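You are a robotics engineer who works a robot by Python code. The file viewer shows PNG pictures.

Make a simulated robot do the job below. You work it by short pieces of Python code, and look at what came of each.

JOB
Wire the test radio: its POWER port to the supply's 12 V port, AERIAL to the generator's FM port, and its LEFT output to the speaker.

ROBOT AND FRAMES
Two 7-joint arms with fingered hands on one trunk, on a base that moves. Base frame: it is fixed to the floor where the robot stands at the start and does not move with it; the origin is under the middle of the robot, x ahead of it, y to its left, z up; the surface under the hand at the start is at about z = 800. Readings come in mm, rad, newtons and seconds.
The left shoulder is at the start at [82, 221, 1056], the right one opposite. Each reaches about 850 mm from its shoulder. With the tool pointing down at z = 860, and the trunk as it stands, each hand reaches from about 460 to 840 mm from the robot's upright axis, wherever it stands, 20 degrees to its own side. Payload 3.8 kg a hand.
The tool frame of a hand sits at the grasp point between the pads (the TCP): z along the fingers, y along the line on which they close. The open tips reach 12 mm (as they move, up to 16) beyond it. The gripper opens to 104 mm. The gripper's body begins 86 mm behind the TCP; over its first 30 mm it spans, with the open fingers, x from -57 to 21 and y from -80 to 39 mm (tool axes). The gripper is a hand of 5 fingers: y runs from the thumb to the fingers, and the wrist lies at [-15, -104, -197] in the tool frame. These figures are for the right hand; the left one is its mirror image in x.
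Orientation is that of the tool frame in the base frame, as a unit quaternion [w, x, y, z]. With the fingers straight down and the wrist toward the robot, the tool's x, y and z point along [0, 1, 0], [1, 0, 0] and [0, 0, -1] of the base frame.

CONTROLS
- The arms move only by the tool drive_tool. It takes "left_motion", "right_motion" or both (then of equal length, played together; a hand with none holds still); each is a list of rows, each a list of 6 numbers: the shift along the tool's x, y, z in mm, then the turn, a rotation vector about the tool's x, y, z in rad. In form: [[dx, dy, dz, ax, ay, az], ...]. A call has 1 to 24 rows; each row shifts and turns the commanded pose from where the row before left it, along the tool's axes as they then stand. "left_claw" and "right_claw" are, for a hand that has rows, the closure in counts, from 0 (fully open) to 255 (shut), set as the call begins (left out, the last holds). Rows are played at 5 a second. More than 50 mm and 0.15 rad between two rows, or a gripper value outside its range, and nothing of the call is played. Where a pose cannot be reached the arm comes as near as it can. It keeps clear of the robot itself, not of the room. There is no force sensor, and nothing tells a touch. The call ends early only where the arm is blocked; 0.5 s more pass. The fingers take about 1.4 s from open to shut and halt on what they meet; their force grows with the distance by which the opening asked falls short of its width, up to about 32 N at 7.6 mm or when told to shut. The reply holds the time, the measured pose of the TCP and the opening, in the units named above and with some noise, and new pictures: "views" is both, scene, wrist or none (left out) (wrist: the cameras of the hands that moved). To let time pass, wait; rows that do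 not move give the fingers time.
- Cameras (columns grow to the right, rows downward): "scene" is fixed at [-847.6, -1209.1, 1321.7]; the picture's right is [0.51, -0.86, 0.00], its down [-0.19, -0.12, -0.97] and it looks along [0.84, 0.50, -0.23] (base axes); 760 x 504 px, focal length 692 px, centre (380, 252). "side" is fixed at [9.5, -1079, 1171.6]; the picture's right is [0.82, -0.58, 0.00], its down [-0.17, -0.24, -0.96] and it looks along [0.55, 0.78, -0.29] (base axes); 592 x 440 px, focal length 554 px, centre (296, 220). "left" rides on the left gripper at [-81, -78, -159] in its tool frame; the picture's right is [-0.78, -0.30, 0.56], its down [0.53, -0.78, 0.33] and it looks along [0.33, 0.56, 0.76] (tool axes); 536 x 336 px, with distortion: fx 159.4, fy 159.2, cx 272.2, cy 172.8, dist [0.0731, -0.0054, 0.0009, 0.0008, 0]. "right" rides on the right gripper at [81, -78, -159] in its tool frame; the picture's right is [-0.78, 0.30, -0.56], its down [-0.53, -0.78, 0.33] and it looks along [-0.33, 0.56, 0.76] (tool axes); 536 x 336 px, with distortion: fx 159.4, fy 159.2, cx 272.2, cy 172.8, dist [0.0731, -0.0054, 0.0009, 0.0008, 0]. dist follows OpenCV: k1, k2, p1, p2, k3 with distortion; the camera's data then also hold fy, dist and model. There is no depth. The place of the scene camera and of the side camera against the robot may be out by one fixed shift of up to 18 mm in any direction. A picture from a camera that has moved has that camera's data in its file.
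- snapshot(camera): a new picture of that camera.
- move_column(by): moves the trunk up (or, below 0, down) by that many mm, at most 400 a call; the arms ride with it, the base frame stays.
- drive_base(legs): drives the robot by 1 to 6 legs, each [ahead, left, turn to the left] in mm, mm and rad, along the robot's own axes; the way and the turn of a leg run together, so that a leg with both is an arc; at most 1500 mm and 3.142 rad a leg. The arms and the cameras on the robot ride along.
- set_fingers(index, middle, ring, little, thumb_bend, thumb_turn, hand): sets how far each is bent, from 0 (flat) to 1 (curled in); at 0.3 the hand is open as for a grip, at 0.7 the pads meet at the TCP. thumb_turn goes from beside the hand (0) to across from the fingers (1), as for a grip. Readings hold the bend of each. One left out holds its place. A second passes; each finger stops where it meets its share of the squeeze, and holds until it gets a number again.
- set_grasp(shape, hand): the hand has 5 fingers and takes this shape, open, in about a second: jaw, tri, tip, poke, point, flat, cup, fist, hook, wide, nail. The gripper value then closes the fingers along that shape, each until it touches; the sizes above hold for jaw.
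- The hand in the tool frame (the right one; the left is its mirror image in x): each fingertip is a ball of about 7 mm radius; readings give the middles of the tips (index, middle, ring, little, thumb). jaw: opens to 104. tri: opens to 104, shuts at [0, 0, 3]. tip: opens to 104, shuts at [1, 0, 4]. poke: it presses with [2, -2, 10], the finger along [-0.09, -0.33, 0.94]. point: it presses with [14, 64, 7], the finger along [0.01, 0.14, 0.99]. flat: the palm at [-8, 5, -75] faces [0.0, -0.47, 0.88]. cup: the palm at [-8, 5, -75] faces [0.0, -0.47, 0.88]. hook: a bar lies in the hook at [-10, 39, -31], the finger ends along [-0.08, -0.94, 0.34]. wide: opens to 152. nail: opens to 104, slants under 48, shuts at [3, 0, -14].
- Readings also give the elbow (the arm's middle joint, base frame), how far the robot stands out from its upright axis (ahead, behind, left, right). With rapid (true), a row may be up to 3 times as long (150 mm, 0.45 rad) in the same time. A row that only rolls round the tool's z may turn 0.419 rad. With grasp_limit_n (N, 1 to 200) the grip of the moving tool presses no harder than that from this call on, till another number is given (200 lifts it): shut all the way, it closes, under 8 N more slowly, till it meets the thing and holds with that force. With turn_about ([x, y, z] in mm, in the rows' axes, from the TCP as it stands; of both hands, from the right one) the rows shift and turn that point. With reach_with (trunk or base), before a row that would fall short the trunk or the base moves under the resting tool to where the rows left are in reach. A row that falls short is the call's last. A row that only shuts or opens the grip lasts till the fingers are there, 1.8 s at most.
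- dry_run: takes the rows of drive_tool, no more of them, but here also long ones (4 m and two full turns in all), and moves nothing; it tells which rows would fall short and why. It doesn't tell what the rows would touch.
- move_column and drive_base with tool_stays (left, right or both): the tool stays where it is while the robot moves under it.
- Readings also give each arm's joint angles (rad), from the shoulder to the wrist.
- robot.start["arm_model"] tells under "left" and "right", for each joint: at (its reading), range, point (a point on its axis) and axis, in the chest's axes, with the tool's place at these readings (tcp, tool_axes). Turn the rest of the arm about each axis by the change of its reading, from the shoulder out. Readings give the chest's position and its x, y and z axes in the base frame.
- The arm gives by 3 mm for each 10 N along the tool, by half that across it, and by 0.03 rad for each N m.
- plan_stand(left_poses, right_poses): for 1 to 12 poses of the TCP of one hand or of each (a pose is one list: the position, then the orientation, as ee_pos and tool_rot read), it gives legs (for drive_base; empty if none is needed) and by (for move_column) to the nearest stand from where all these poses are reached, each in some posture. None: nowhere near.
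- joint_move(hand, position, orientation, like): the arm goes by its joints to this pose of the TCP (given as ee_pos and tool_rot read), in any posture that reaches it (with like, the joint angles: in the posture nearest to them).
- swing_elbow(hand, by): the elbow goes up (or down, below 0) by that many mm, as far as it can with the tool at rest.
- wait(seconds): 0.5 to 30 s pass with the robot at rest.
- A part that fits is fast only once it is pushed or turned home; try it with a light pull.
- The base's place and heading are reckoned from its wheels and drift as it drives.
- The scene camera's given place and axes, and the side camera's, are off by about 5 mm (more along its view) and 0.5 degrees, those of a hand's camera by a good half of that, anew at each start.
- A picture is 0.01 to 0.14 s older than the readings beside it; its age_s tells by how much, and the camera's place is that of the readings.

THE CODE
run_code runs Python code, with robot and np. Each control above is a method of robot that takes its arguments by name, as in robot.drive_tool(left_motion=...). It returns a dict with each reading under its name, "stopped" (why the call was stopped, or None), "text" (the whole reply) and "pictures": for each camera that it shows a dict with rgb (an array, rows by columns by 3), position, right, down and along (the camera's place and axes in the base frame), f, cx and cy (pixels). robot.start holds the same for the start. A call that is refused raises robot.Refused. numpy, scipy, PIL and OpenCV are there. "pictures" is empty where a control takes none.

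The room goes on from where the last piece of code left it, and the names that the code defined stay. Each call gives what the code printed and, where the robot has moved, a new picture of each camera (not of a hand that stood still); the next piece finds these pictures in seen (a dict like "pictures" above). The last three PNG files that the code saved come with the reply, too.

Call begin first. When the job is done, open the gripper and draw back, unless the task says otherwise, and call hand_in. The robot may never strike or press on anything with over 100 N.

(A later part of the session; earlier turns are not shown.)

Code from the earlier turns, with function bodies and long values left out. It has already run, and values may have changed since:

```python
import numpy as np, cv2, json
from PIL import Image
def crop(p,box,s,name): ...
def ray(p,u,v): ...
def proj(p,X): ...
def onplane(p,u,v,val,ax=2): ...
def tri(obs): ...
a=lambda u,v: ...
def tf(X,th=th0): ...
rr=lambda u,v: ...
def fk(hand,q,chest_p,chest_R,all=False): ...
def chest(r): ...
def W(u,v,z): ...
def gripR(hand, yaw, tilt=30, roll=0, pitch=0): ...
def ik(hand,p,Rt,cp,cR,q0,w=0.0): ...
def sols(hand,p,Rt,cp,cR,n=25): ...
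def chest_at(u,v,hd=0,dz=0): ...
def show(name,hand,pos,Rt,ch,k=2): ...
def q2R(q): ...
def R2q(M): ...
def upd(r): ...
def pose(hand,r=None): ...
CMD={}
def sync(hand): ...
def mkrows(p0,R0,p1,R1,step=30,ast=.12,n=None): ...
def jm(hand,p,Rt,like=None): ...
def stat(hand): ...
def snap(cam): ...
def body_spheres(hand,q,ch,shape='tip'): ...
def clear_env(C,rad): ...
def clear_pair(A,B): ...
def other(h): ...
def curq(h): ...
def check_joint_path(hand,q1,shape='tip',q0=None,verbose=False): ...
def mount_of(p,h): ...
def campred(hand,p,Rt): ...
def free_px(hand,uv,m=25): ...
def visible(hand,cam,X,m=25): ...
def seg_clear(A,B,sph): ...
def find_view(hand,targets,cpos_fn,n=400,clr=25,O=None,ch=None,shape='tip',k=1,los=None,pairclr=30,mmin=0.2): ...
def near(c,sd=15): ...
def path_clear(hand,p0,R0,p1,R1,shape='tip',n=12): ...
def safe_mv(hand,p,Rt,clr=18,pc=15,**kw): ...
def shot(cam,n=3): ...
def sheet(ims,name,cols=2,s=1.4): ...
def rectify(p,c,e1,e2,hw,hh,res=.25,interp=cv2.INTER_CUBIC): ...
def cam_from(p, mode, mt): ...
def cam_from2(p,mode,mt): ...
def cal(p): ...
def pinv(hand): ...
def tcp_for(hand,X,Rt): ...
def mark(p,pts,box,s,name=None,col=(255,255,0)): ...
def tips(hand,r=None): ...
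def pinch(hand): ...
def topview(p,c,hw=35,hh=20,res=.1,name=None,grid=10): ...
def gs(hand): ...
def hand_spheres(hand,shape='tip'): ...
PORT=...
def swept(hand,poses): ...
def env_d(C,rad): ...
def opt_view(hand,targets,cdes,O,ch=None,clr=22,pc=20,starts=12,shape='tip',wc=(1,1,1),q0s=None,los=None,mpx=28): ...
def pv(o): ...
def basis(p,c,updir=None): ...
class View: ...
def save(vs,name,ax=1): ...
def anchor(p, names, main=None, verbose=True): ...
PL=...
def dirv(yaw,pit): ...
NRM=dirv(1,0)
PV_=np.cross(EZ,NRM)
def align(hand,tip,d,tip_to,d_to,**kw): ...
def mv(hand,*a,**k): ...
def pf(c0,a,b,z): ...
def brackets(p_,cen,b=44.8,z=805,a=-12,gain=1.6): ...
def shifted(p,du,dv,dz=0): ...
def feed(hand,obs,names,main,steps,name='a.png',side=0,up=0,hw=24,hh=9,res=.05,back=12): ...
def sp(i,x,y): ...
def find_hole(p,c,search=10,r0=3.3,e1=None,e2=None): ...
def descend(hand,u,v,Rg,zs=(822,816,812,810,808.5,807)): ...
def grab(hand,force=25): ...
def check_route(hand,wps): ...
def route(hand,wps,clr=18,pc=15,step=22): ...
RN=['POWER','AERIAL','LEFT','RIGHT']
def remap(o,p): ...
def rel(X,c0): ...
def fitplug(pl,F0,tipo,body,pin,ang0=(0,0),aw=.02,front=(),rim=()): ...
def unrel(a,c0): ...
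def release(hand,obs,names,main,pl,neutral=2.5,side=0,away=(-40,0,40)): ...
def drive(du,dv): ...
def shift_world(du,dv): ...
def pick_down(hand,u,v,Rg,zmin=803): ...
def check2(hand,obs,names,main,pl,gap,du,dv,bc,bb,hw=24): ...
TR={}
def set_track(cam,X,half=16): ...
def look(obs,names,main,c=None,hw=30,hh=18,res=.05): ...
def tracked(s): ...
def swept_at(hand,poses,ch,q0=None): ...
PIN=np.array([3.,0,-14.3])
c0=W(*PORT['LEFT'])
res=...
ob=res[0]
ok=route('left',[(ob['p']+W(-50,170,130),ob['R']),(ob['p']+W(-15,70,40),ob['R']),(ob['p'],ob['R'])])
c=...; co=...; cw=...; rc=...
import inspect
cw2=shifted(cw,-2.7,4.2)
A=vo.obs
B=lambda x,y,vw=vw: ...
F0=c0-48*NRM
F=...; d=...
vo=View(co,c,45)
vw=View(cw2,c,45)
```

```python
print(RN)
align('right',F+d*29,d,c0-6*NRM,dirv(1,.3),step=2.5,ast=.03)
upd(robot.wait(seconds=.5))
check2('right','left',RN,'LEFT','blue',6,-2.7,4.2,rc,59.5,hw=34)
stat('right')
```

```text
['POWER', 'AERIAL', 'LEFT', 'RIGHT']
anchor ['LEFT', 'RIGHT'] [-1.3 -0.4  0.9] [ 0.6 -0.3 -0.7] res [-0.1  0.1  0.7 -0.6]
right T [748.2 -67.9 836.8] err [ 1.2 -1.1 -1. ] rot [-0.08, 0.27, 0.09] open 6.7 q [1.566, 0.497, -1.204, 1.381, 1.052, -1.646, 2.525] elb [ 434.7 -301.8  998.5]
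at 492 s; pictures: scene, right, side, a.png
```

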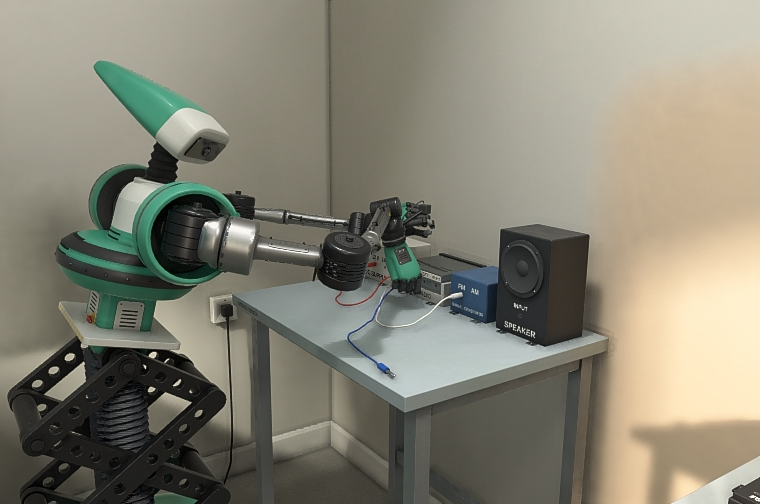

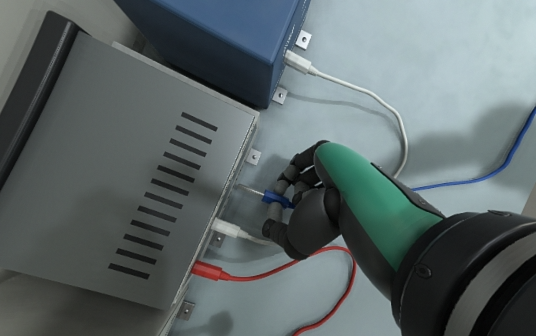

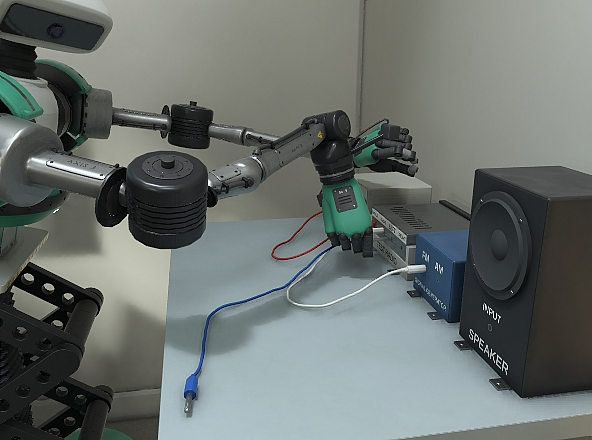

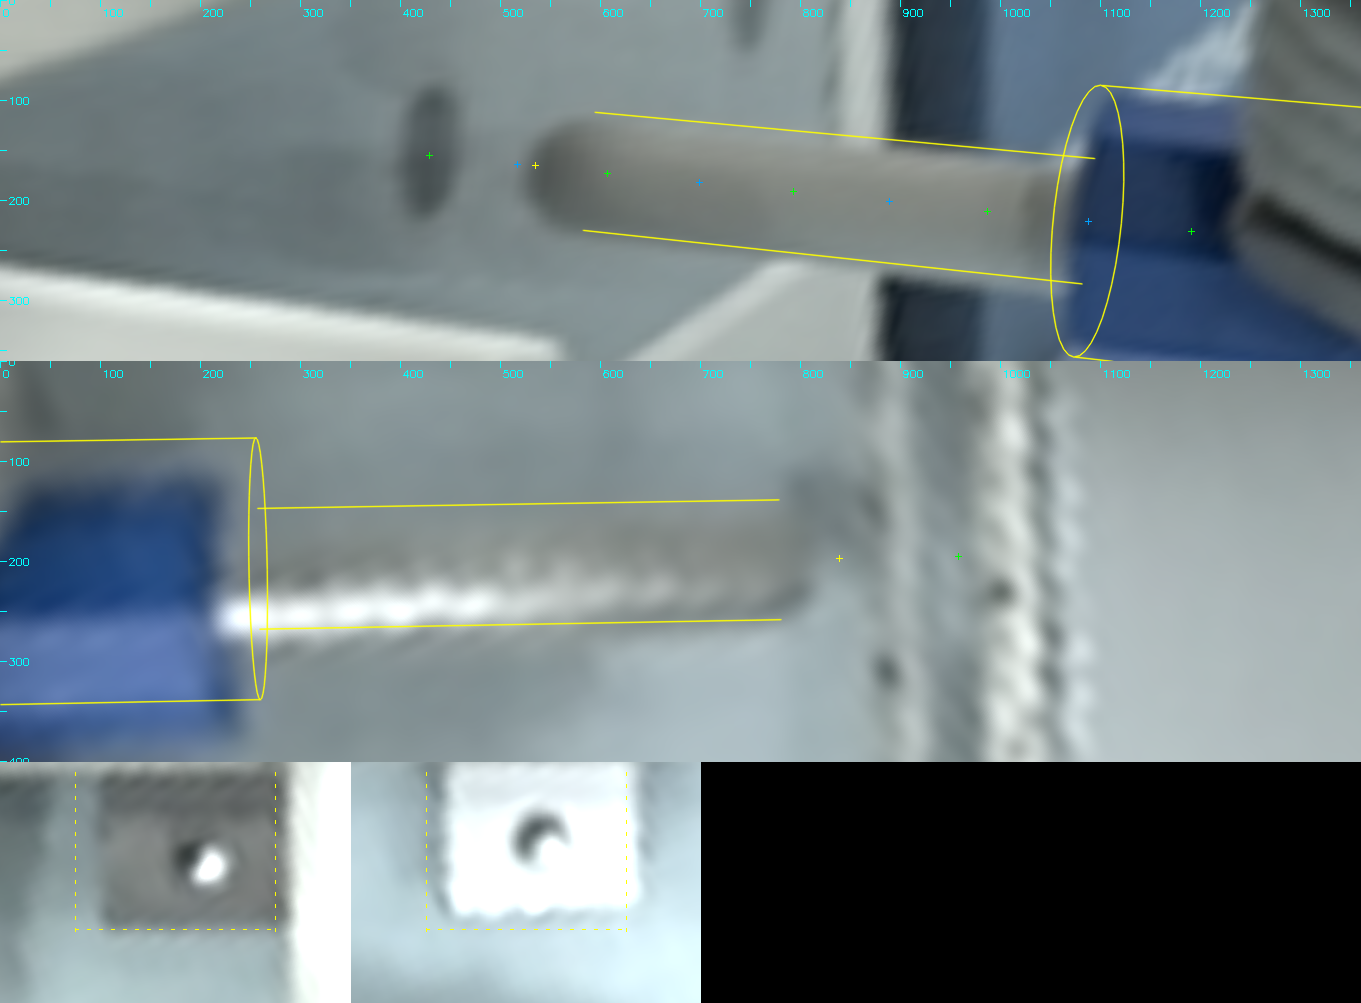

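```python
def avgshot(cam,n=4):
    ps=[shot(cam) for _ in range(n)]
    q=dict(ps[0]); q['rgb']=np.mean([p['rgb'].astype(float) for p in ps],0).round().astype(np.uint8)
    for k in('position','right','down','along'): q[k]=np.mean([np.array(p[k],float) for p in ps],0)
    for k in('right','down','along'): q[k]/=np.linalg.norm(q[k])
    print(np.std([p['position'] for p in ps],0))
    return q
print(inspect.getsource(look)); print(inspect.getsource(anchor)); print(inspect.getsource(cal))
sw=avgshot('right'); cw=shifted(cal(sw),-2.7,5.8)
so=avgshot('left'); co=anchor(cal(so),RN,'LEFT')
c=c0-30*NRM
vo=View(co,c,34,9,.05); vw=View(cw,c,34,10,.05)
for v in(vo,vw): v.ticks(); v.cross(c0)
b=brackets(cw,rc,b=59.5); b=np.pad(b,((0,0),(0,vo.im.shape[1]-b.shape[1]),(0,0)))
Image.fromarray(np.concatenate([vo.im,vw.im,b],0)).save('a.png'); print(vo.im.shape,vw.im.shape, tf(cw['position']))
```

```text
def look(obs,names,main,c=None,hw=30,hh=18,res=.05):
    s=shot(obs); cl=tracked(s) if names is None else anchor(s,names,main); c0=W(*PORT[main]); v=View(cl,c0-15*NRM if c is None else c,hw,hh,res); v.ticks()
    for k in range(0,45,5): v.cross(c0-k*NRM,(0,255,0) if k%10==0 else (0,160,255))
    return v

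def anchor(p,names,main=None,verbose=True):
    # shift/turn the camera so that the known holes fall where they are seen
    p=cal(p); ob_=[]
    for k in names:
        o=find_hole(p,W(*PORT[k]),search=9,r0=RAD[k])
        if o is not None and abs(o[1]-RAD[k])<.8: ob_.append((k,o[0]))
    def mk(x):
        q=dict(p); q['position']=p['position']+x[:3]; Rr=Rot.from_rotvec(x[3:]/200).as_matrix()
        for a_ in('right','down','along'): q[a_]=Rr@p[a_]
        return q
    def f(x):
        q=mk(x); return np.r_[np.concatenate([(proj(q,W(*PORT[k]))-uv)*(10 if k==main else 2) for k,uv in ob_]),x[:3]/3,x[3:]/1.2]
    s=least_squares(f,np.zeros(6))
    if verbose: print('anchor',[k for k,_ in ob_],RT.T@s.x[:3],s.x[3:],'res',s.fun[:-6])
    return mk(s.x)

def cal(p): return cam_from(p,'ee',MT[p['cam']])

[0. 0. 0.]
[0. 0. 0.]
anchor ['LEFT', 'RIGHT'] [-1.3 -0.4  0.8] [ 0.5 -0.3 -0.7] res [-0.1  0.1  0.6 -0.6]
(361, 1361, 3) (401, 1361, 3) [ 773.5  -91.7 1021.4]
at 492 s; pictures: a.png
```

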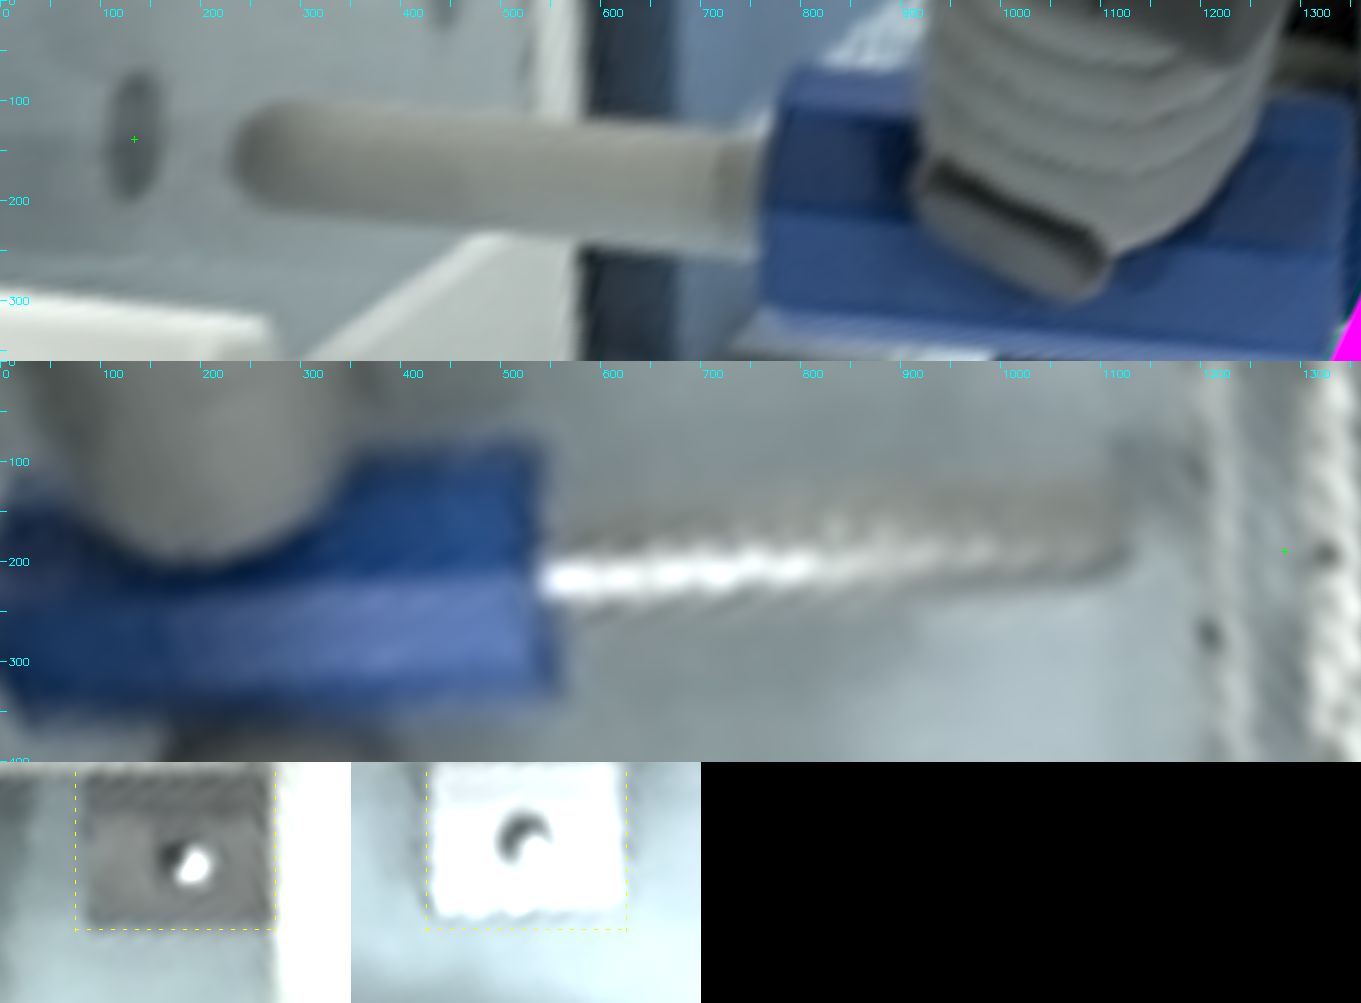

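```python
q=dict(cw); q['rgb']=cw2['rgb']
v1=View(q,c,34,10,.05); v2=View(cw,c,34,10,.05)
A=vo.obs; B=vw.obs
F,d=fitplug(PL['blue'],c0-36*NRM,[A(232,157),B(1135,160)],
  [A(810,66),A(1320,102),B(380,92),B(520,79),B(40,364),B(540,334)],
  [A(330,101),A(700,126),A(330,214),A(730,255),B(600,256),B(1050,226)],(3,0),front=[B(545,208)],rim=[A(765,190)])
v2.plug(F,d,PL['blue']); v1.plug(F,d,PL['blue']); v3=View(co,c,34,9,.05); v3.plug(F,d,PL['blue'])
save([v1,v2,v3],'a.png',0)
```

```text
F [760.  -68.5 850.9] tip rel [-7.2  1.6  0.1] yaw 4.1 pitch 0.9 dr [-0.2 -0. ] res [-0.4 -0.   0.1  0.1 -0.1  0.   0.7 -0.  -0.  -0.5  0.1 -0.  -0.1 -0.  -0.1  0.2 -0.   0.1 -0.2  0.2 -0.2 -0. ]
at 492 s; pictures: a.png
```

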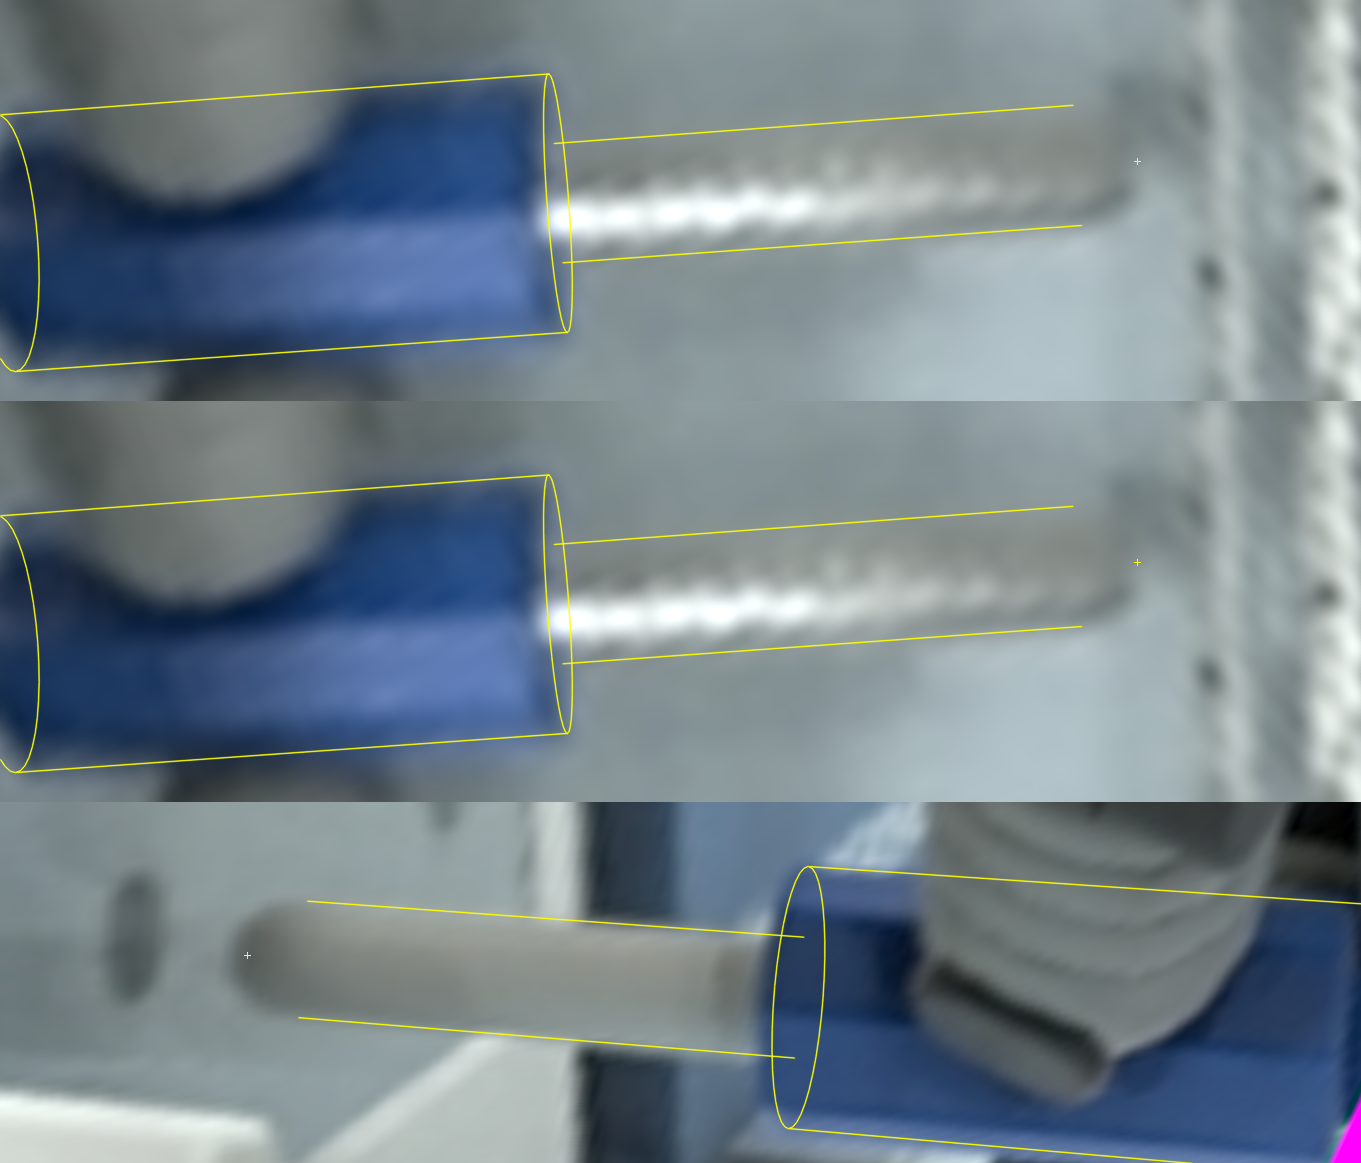

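```python
vs=[]
for k,pl in(('POWER','red'),('AERIAL','white')):
    X=W(*PORT[k]); v=View(cw,X-18*NRM,30,10,.05); v.ticks(); v.plug(X,NRM,PL[pl]); vs.append(v)
save(vs,'a.png',0)
```

```text
at 492 s; pictures: a.png
```

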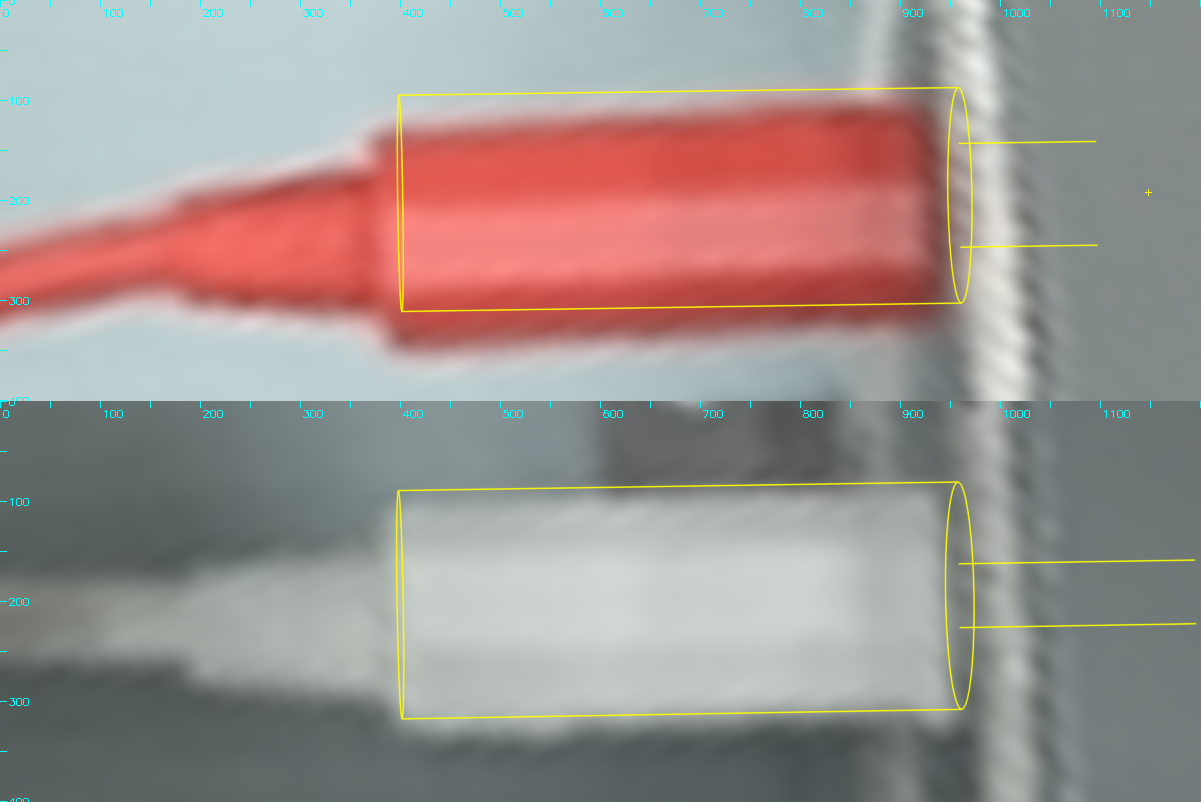

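```python
tip=F+d*29+.4*PV_
align('right',tip,dirv(3.6,.9),c0-4*NRM,dirv(1,.3),step=2.5,ast=.03)
upd(robot.wait(seconds=.5))
def check3(du,dv,gap):
    global cw,co,vo,vw
    cw=shifted(cal(shot('right')),du,dv); co=anchor(shot('left'),RN,'LEFT')
    c=c0-26*NRM
    vo=View(co,c,34,9,.05); vw=View(cw,c,34,9,.05)
    X=W(*PORT['AERIAL']); v=View(cw,X-26*NRM,34,8,.05); v.ticks(); v.plug(X,NRM,PL['white'])
    for v_ in(vo,vw): v_.ticks(); v_.cross(c0); v_.plug(c0-(gap+29)*NRM,NRM,PL['blue'])
    save([vo,vw,v],'a.png',0)
check3(-2.2,6.2,4); stat('right')
```

```text
anchor ['LEFT', 'RIGHT'] [-1.1 -0.2  1.2] [ 0.8 -0.4 -0.9] res [-0.2  0.1  0.9 -0.8]
right T [750.9 -66.5 839.1] err [0.8 0.3 1. ] rot [-0.41, 0.02, 0.12] open 6.7 q [1.571, 0.476, -1.206, 1.354, 1.044, -1.663, 2.562] elb [ 434.2 -294.2  999.2]
at 493 s; pictures: scene, side, a.png
```

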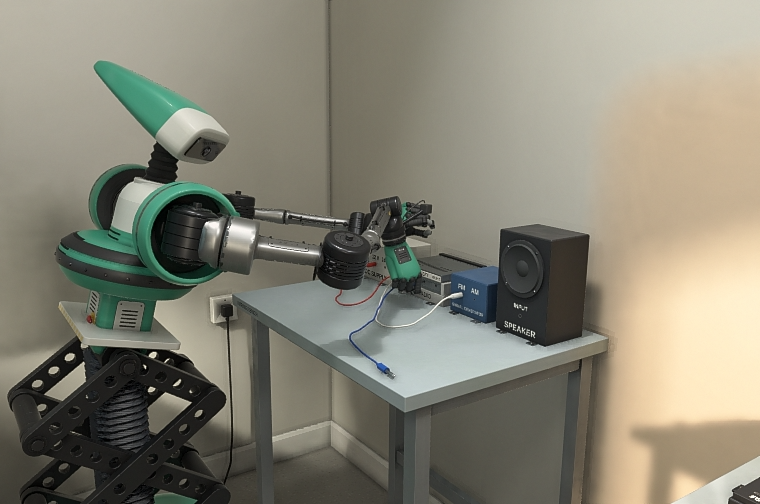

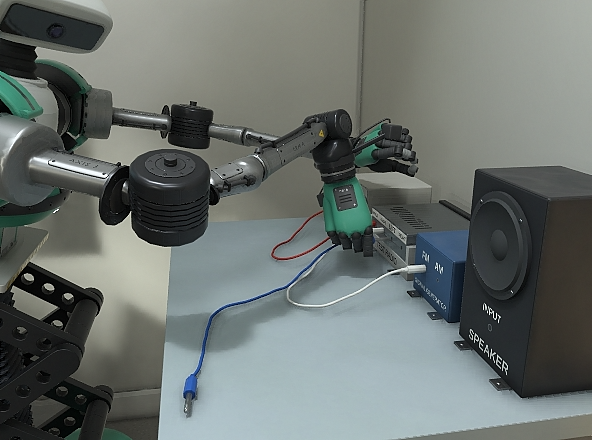

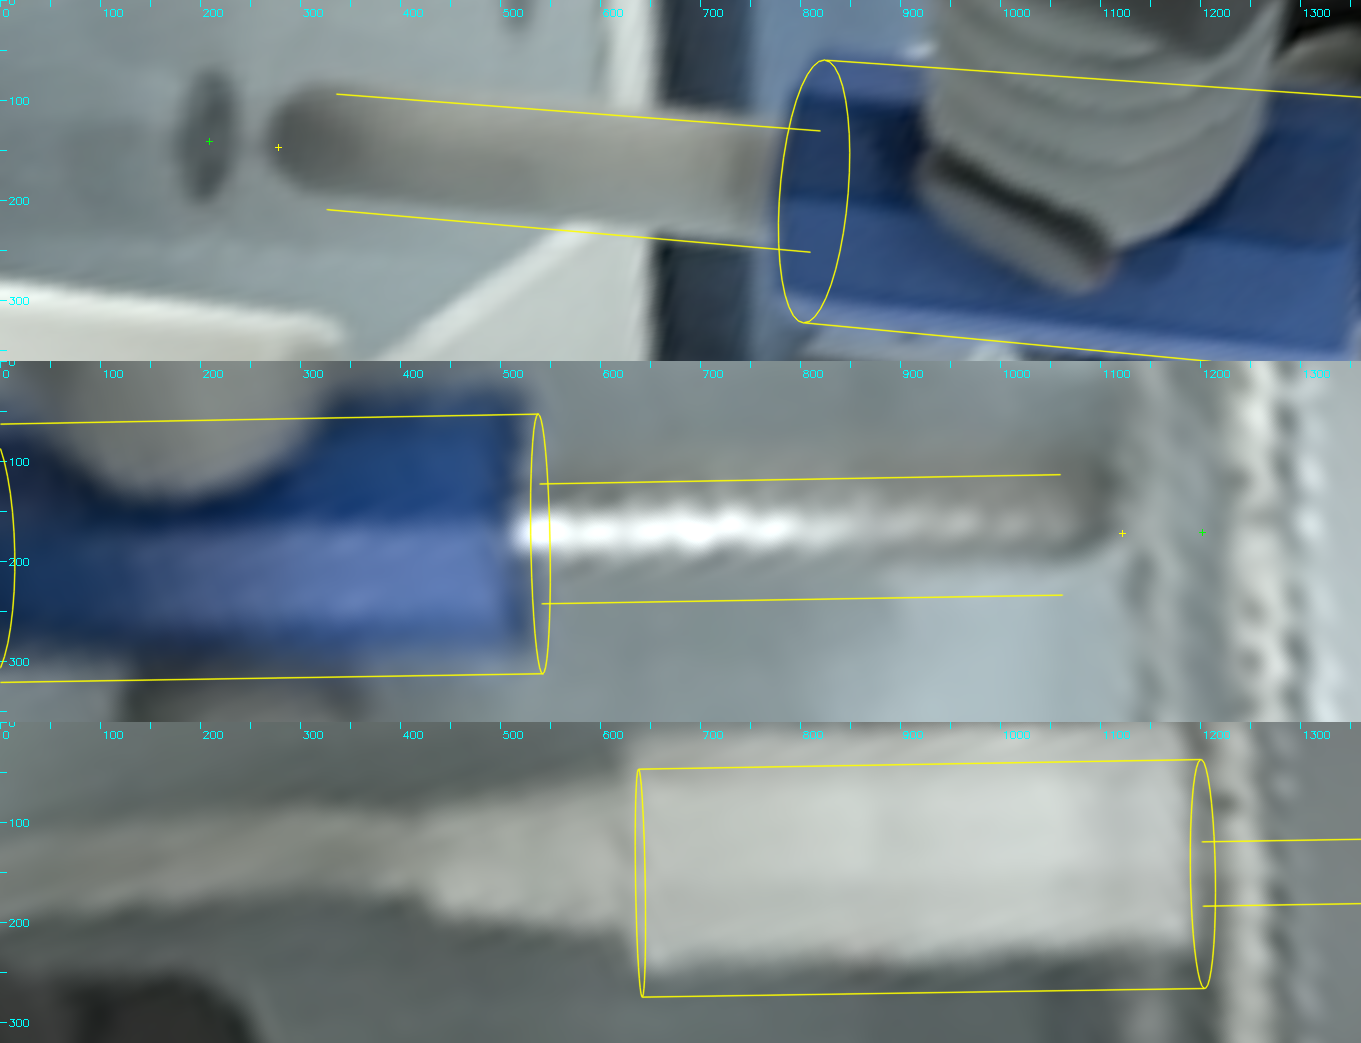

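```python
set_track(co,W(*PORT['POWER'])+W(0,0,20),16); print(TR['box'])
vs=feed('right','left',None,'LEFT',[3,3,3],side=.2,up=-.3,hw=34,hh=9,back=22)
```

```text
(np.int64(389), np.int64(213), np.int64(421), np.int64(245))
3 err [1.7 0.  0.5] open 6.7 [  3.7   9.9 -12.1] [  3.1 -13.1 -15.1] track 0.01 -0.06 cc 1.00
3 err [ 0.9  1.  -0.1] open 6.7 [  3.7   9.9 -12.1] [  3.1 -13.1 -15.1] track 0.10 0.00 cc 1.00
3 err [ 0.2  0.5 -0. ] open 6.8 [  3.7   9.9 -12.1] [  3.1 -13.1 -15.1] track 0.14 -0.00 cc 1.00
at 498 s; pictures: scene, right, side, a.png
```

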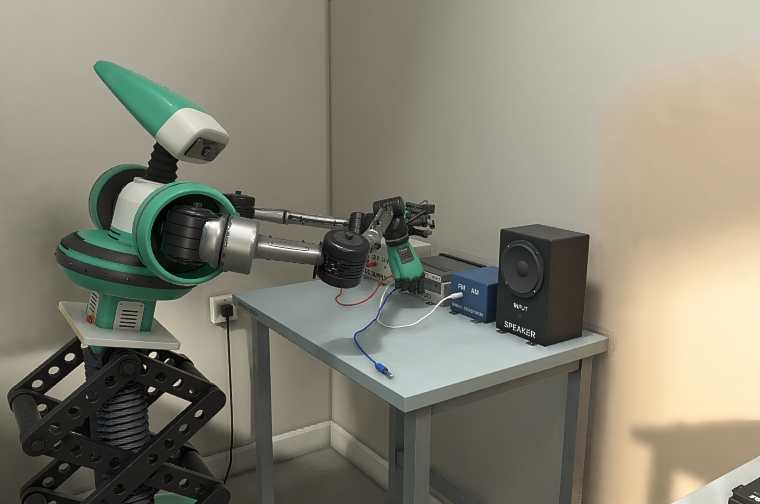

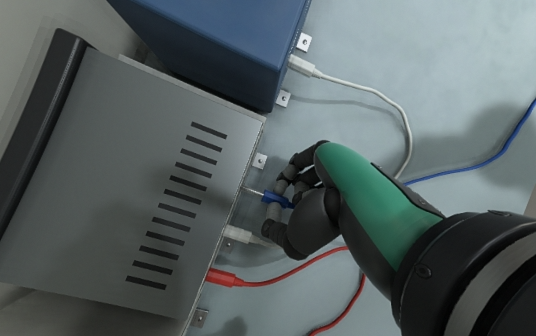

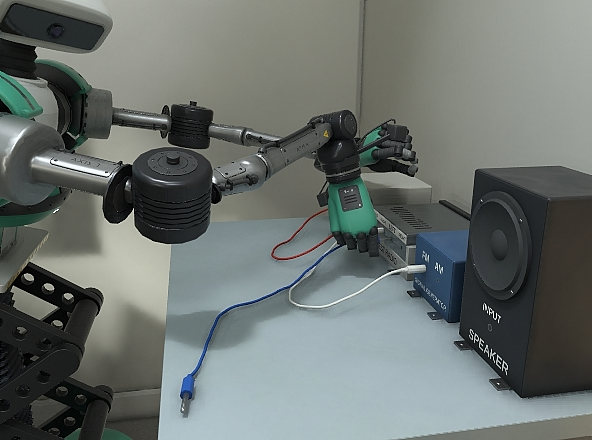

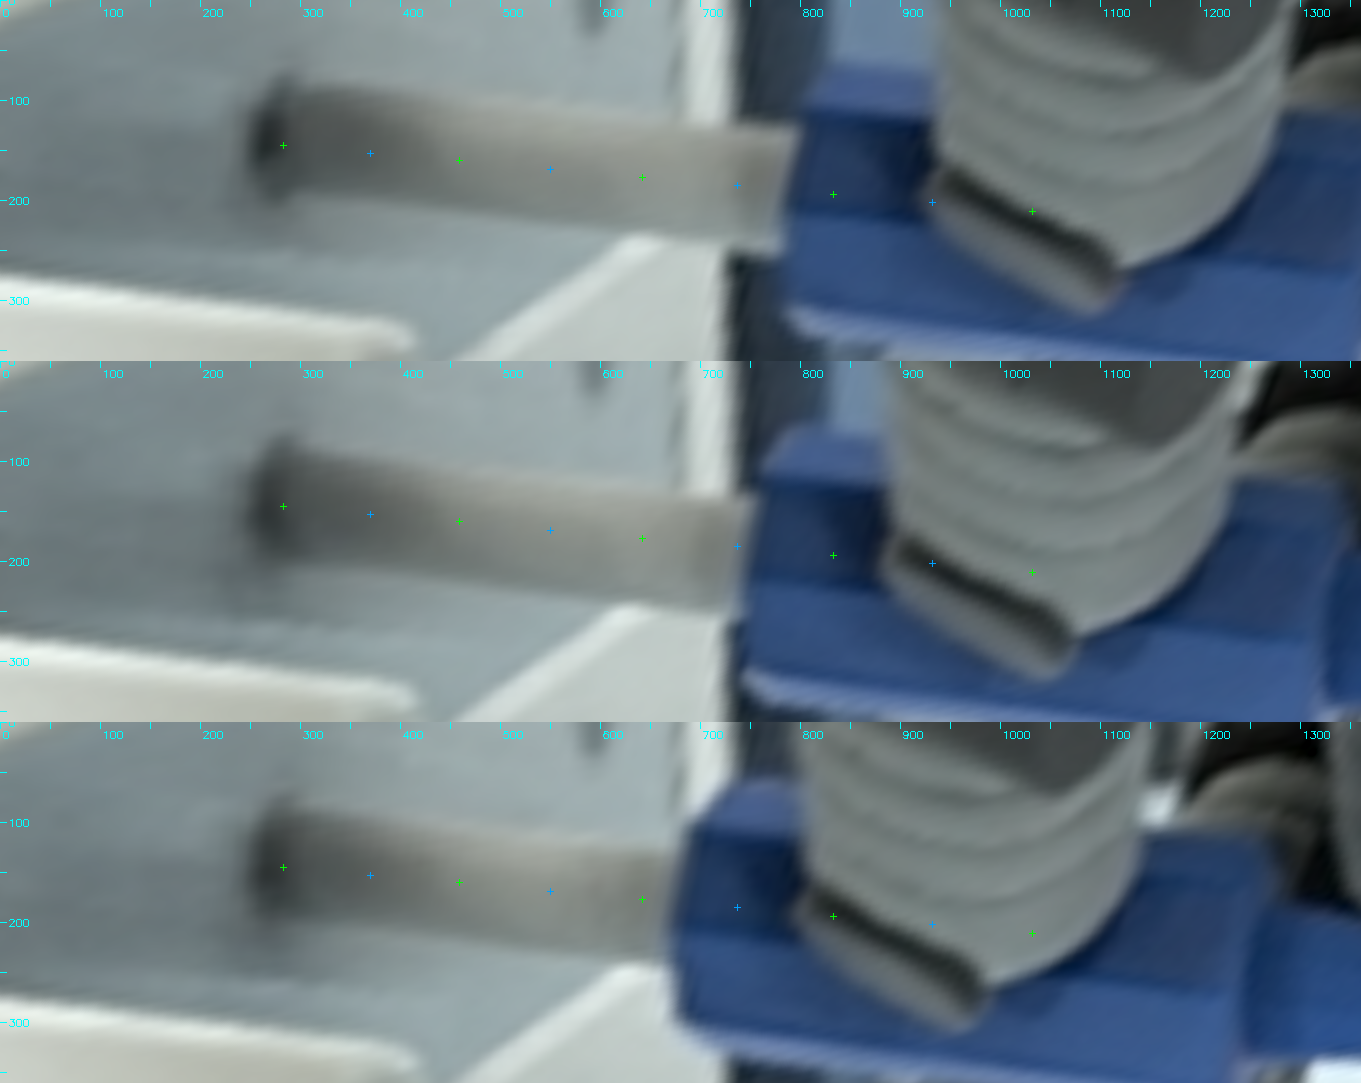

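```python
vs=feed('right','left',None,'LEFT',[4,4,4],hw=34,hh=9,back=22)
```

```text
4 err [2.4 0.9 0.1] open 6.8 [  3.7   9.9 -12.1] [  3.1 -13.1 -15.1] track 0.08 -0.04 cc 1.00
4 err [ 0.2 -0.7  1.3] open 6.2 [  4.    8.9 -14.2] [  3.1 -13.1 -15.1] track 0.84 0.42 cc 0.99
4 err [ 0.7  0.5 -0.5] open 6.2 [  4.    8.9 -14.2] [  3.1 -13.1 -15.1] track 0.95 0.48 cc 0.99
at 502 s; pictures: scene, right, side, a.png
```

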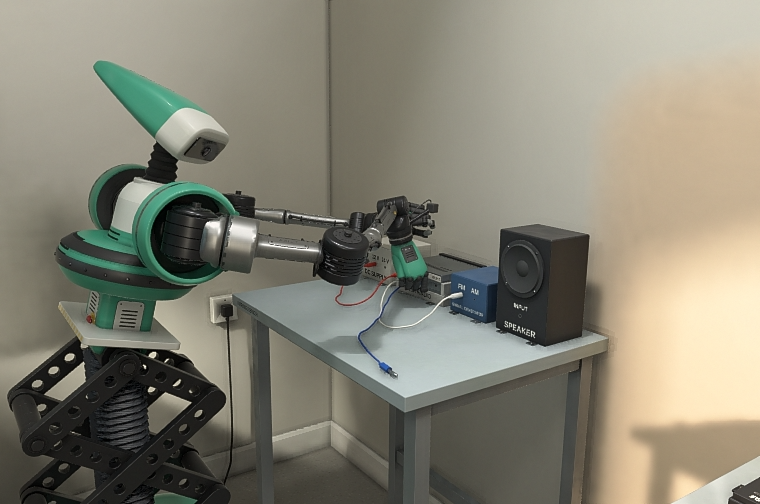

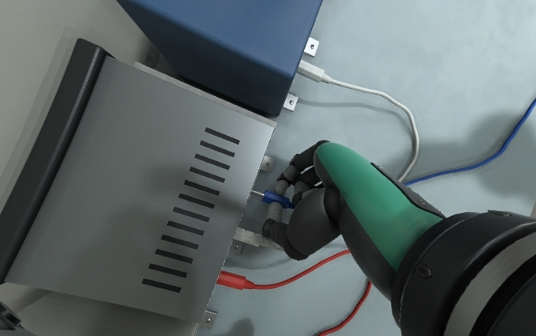

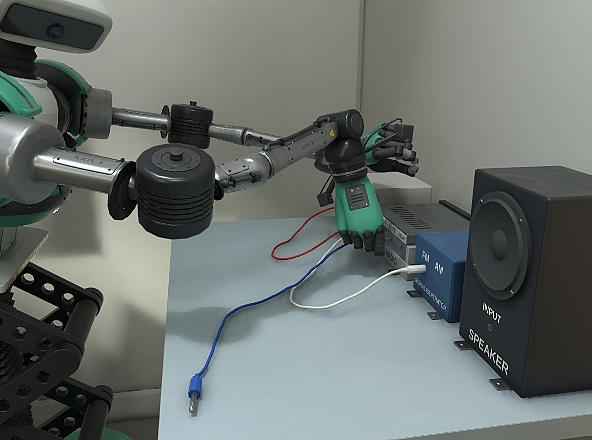

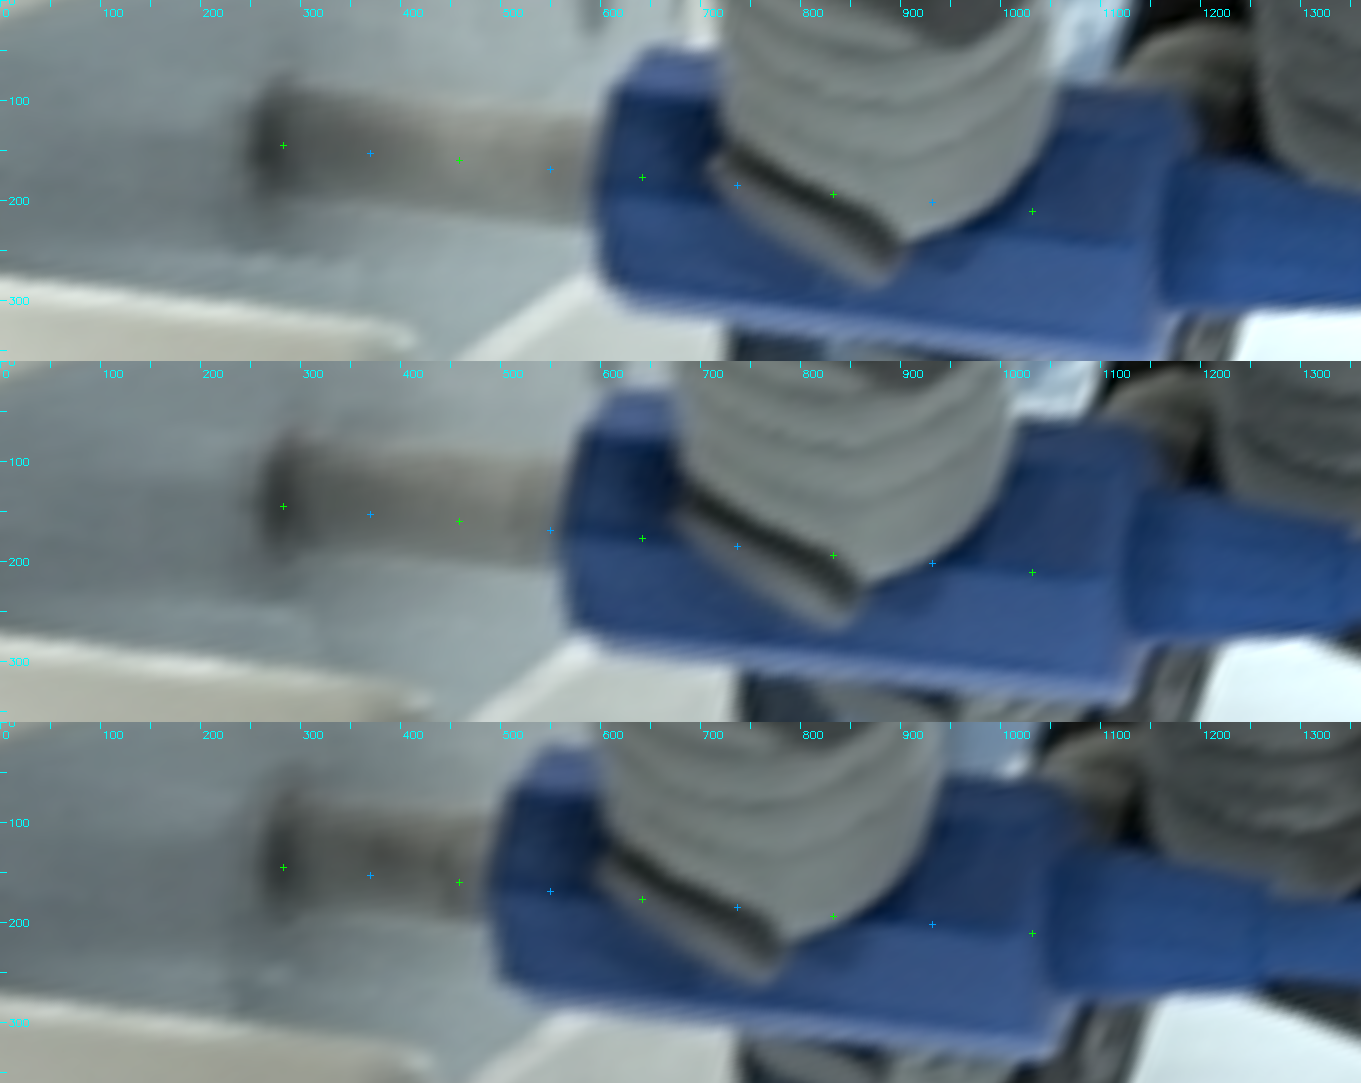

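```python
vs=feed('right','left',None,'LEFT',[3,3,3],up=-1.0,hw=34,hh=9,back=22)
```

```text
3 err [ 0.7 -0.8  2.1] open 6.2 [  4.    8.9 -14.2] [  2.1 -12.7 -15.3] track 1.34 0.91 cc 0.99
3 err [-0.6  0.7  1.1] open 6.3 [  4.    8.9 -14.2] [  2.1 -12.7 -15.3] track 2.37 2.03 cc 0.99
3 err [-2.3  0.9  1. ] open 6.1 [  4.    8.9 -14.2] [  1.5 -12.2 -16.3] track 3.21 2.66 cc 0.98
at 507 s; pictures: scene, right, side, a.png
```

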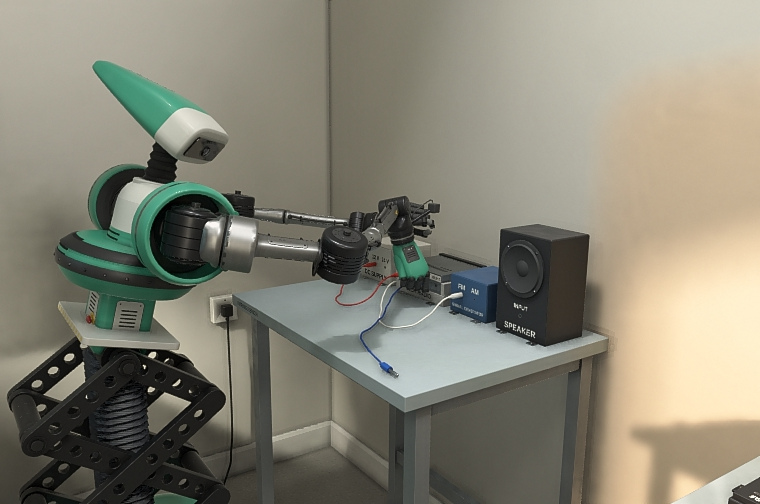

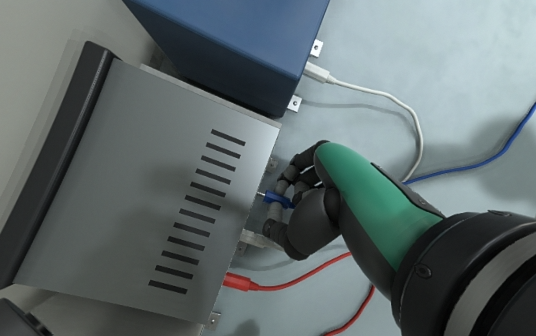

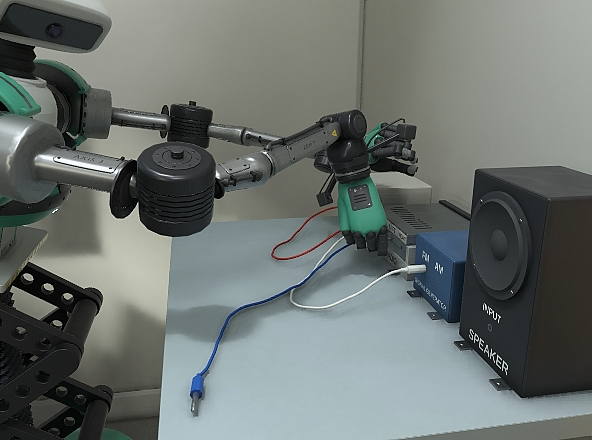

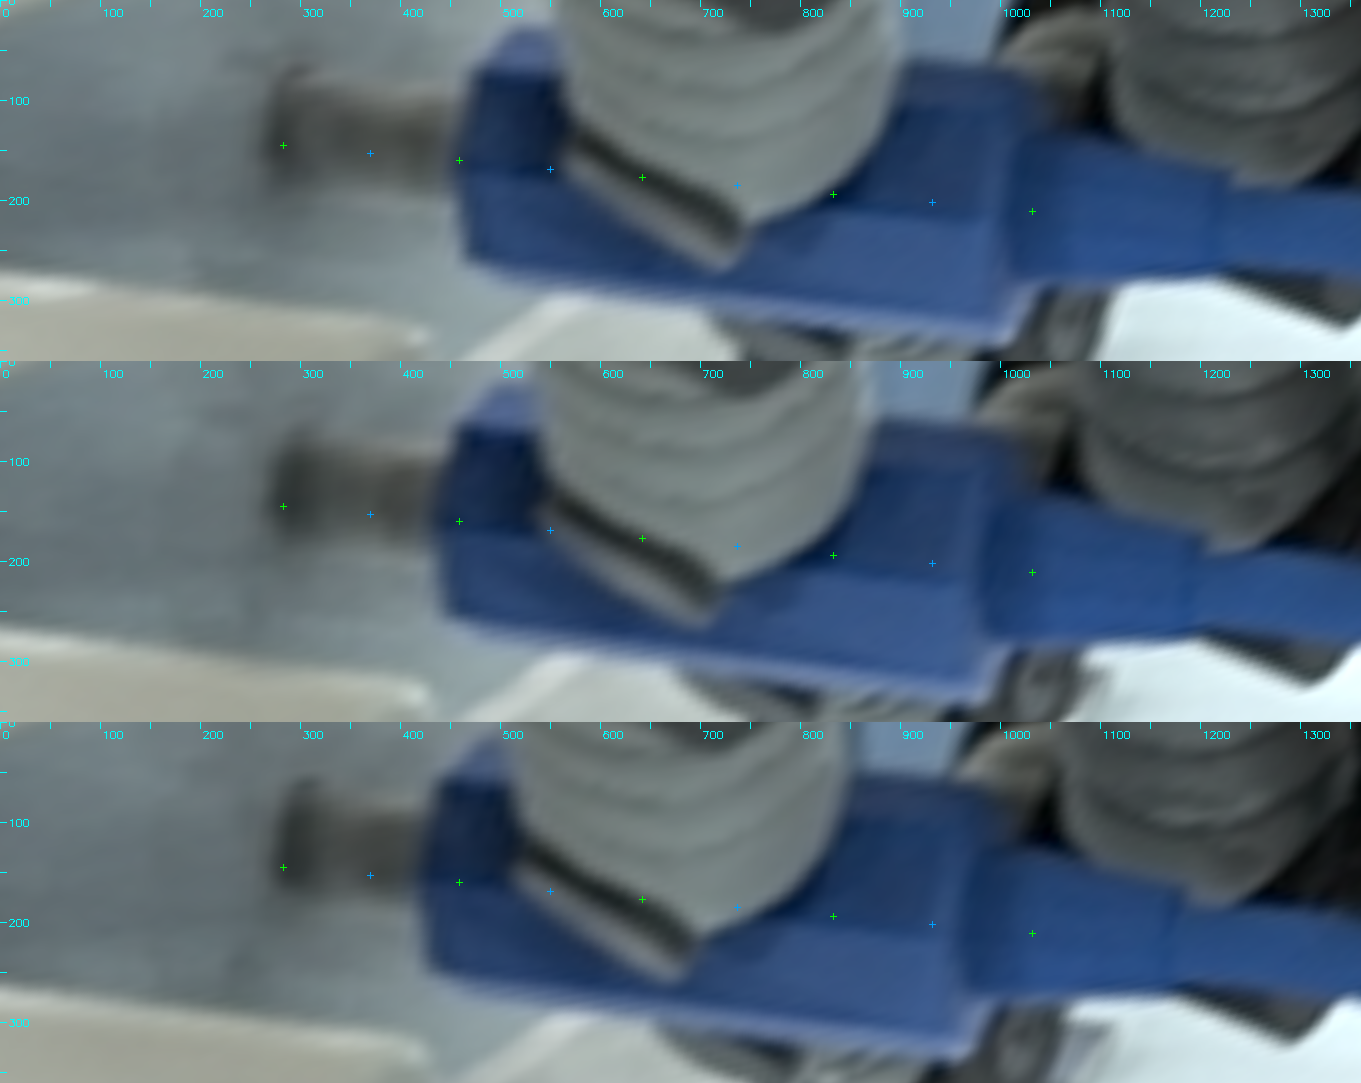

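```python
stat('left'); stat('right')
p=shot('left'); q=shot('right')
Image.fromarray(np.concatenate([cv2.resize(p['rgb'],None,fx=2,fy=2,interpolation=cv2.INTER_CUBIC),cv2.resize(q['rgb'],None,fx=2,fy=2,interpolation=cv2.INTER_CUBIC)],0)).save('a.png')
```

```text
left T [861.6 -29.8 973. ] err [-1.   2.4  2.7] rot [-0.04, -0.13, -0.07] open 27.2 q [1.651, 0.278, -1.541, 0.878, 0.464, 0.55, -0.002] elb [ 449.9  313.8 1006.7]
right T [777.8 -65.2 837.8] err [-2.3  0.9  1. ] rot [-0.4, -0.12, 0.2] open 6.1 q [1.595, 0.398, -1.204, 1.19, 1.028, -1.627, 2.485] elb [ 439.4 -270.9 1003.5]
at 507 s; pictures: a.png
```

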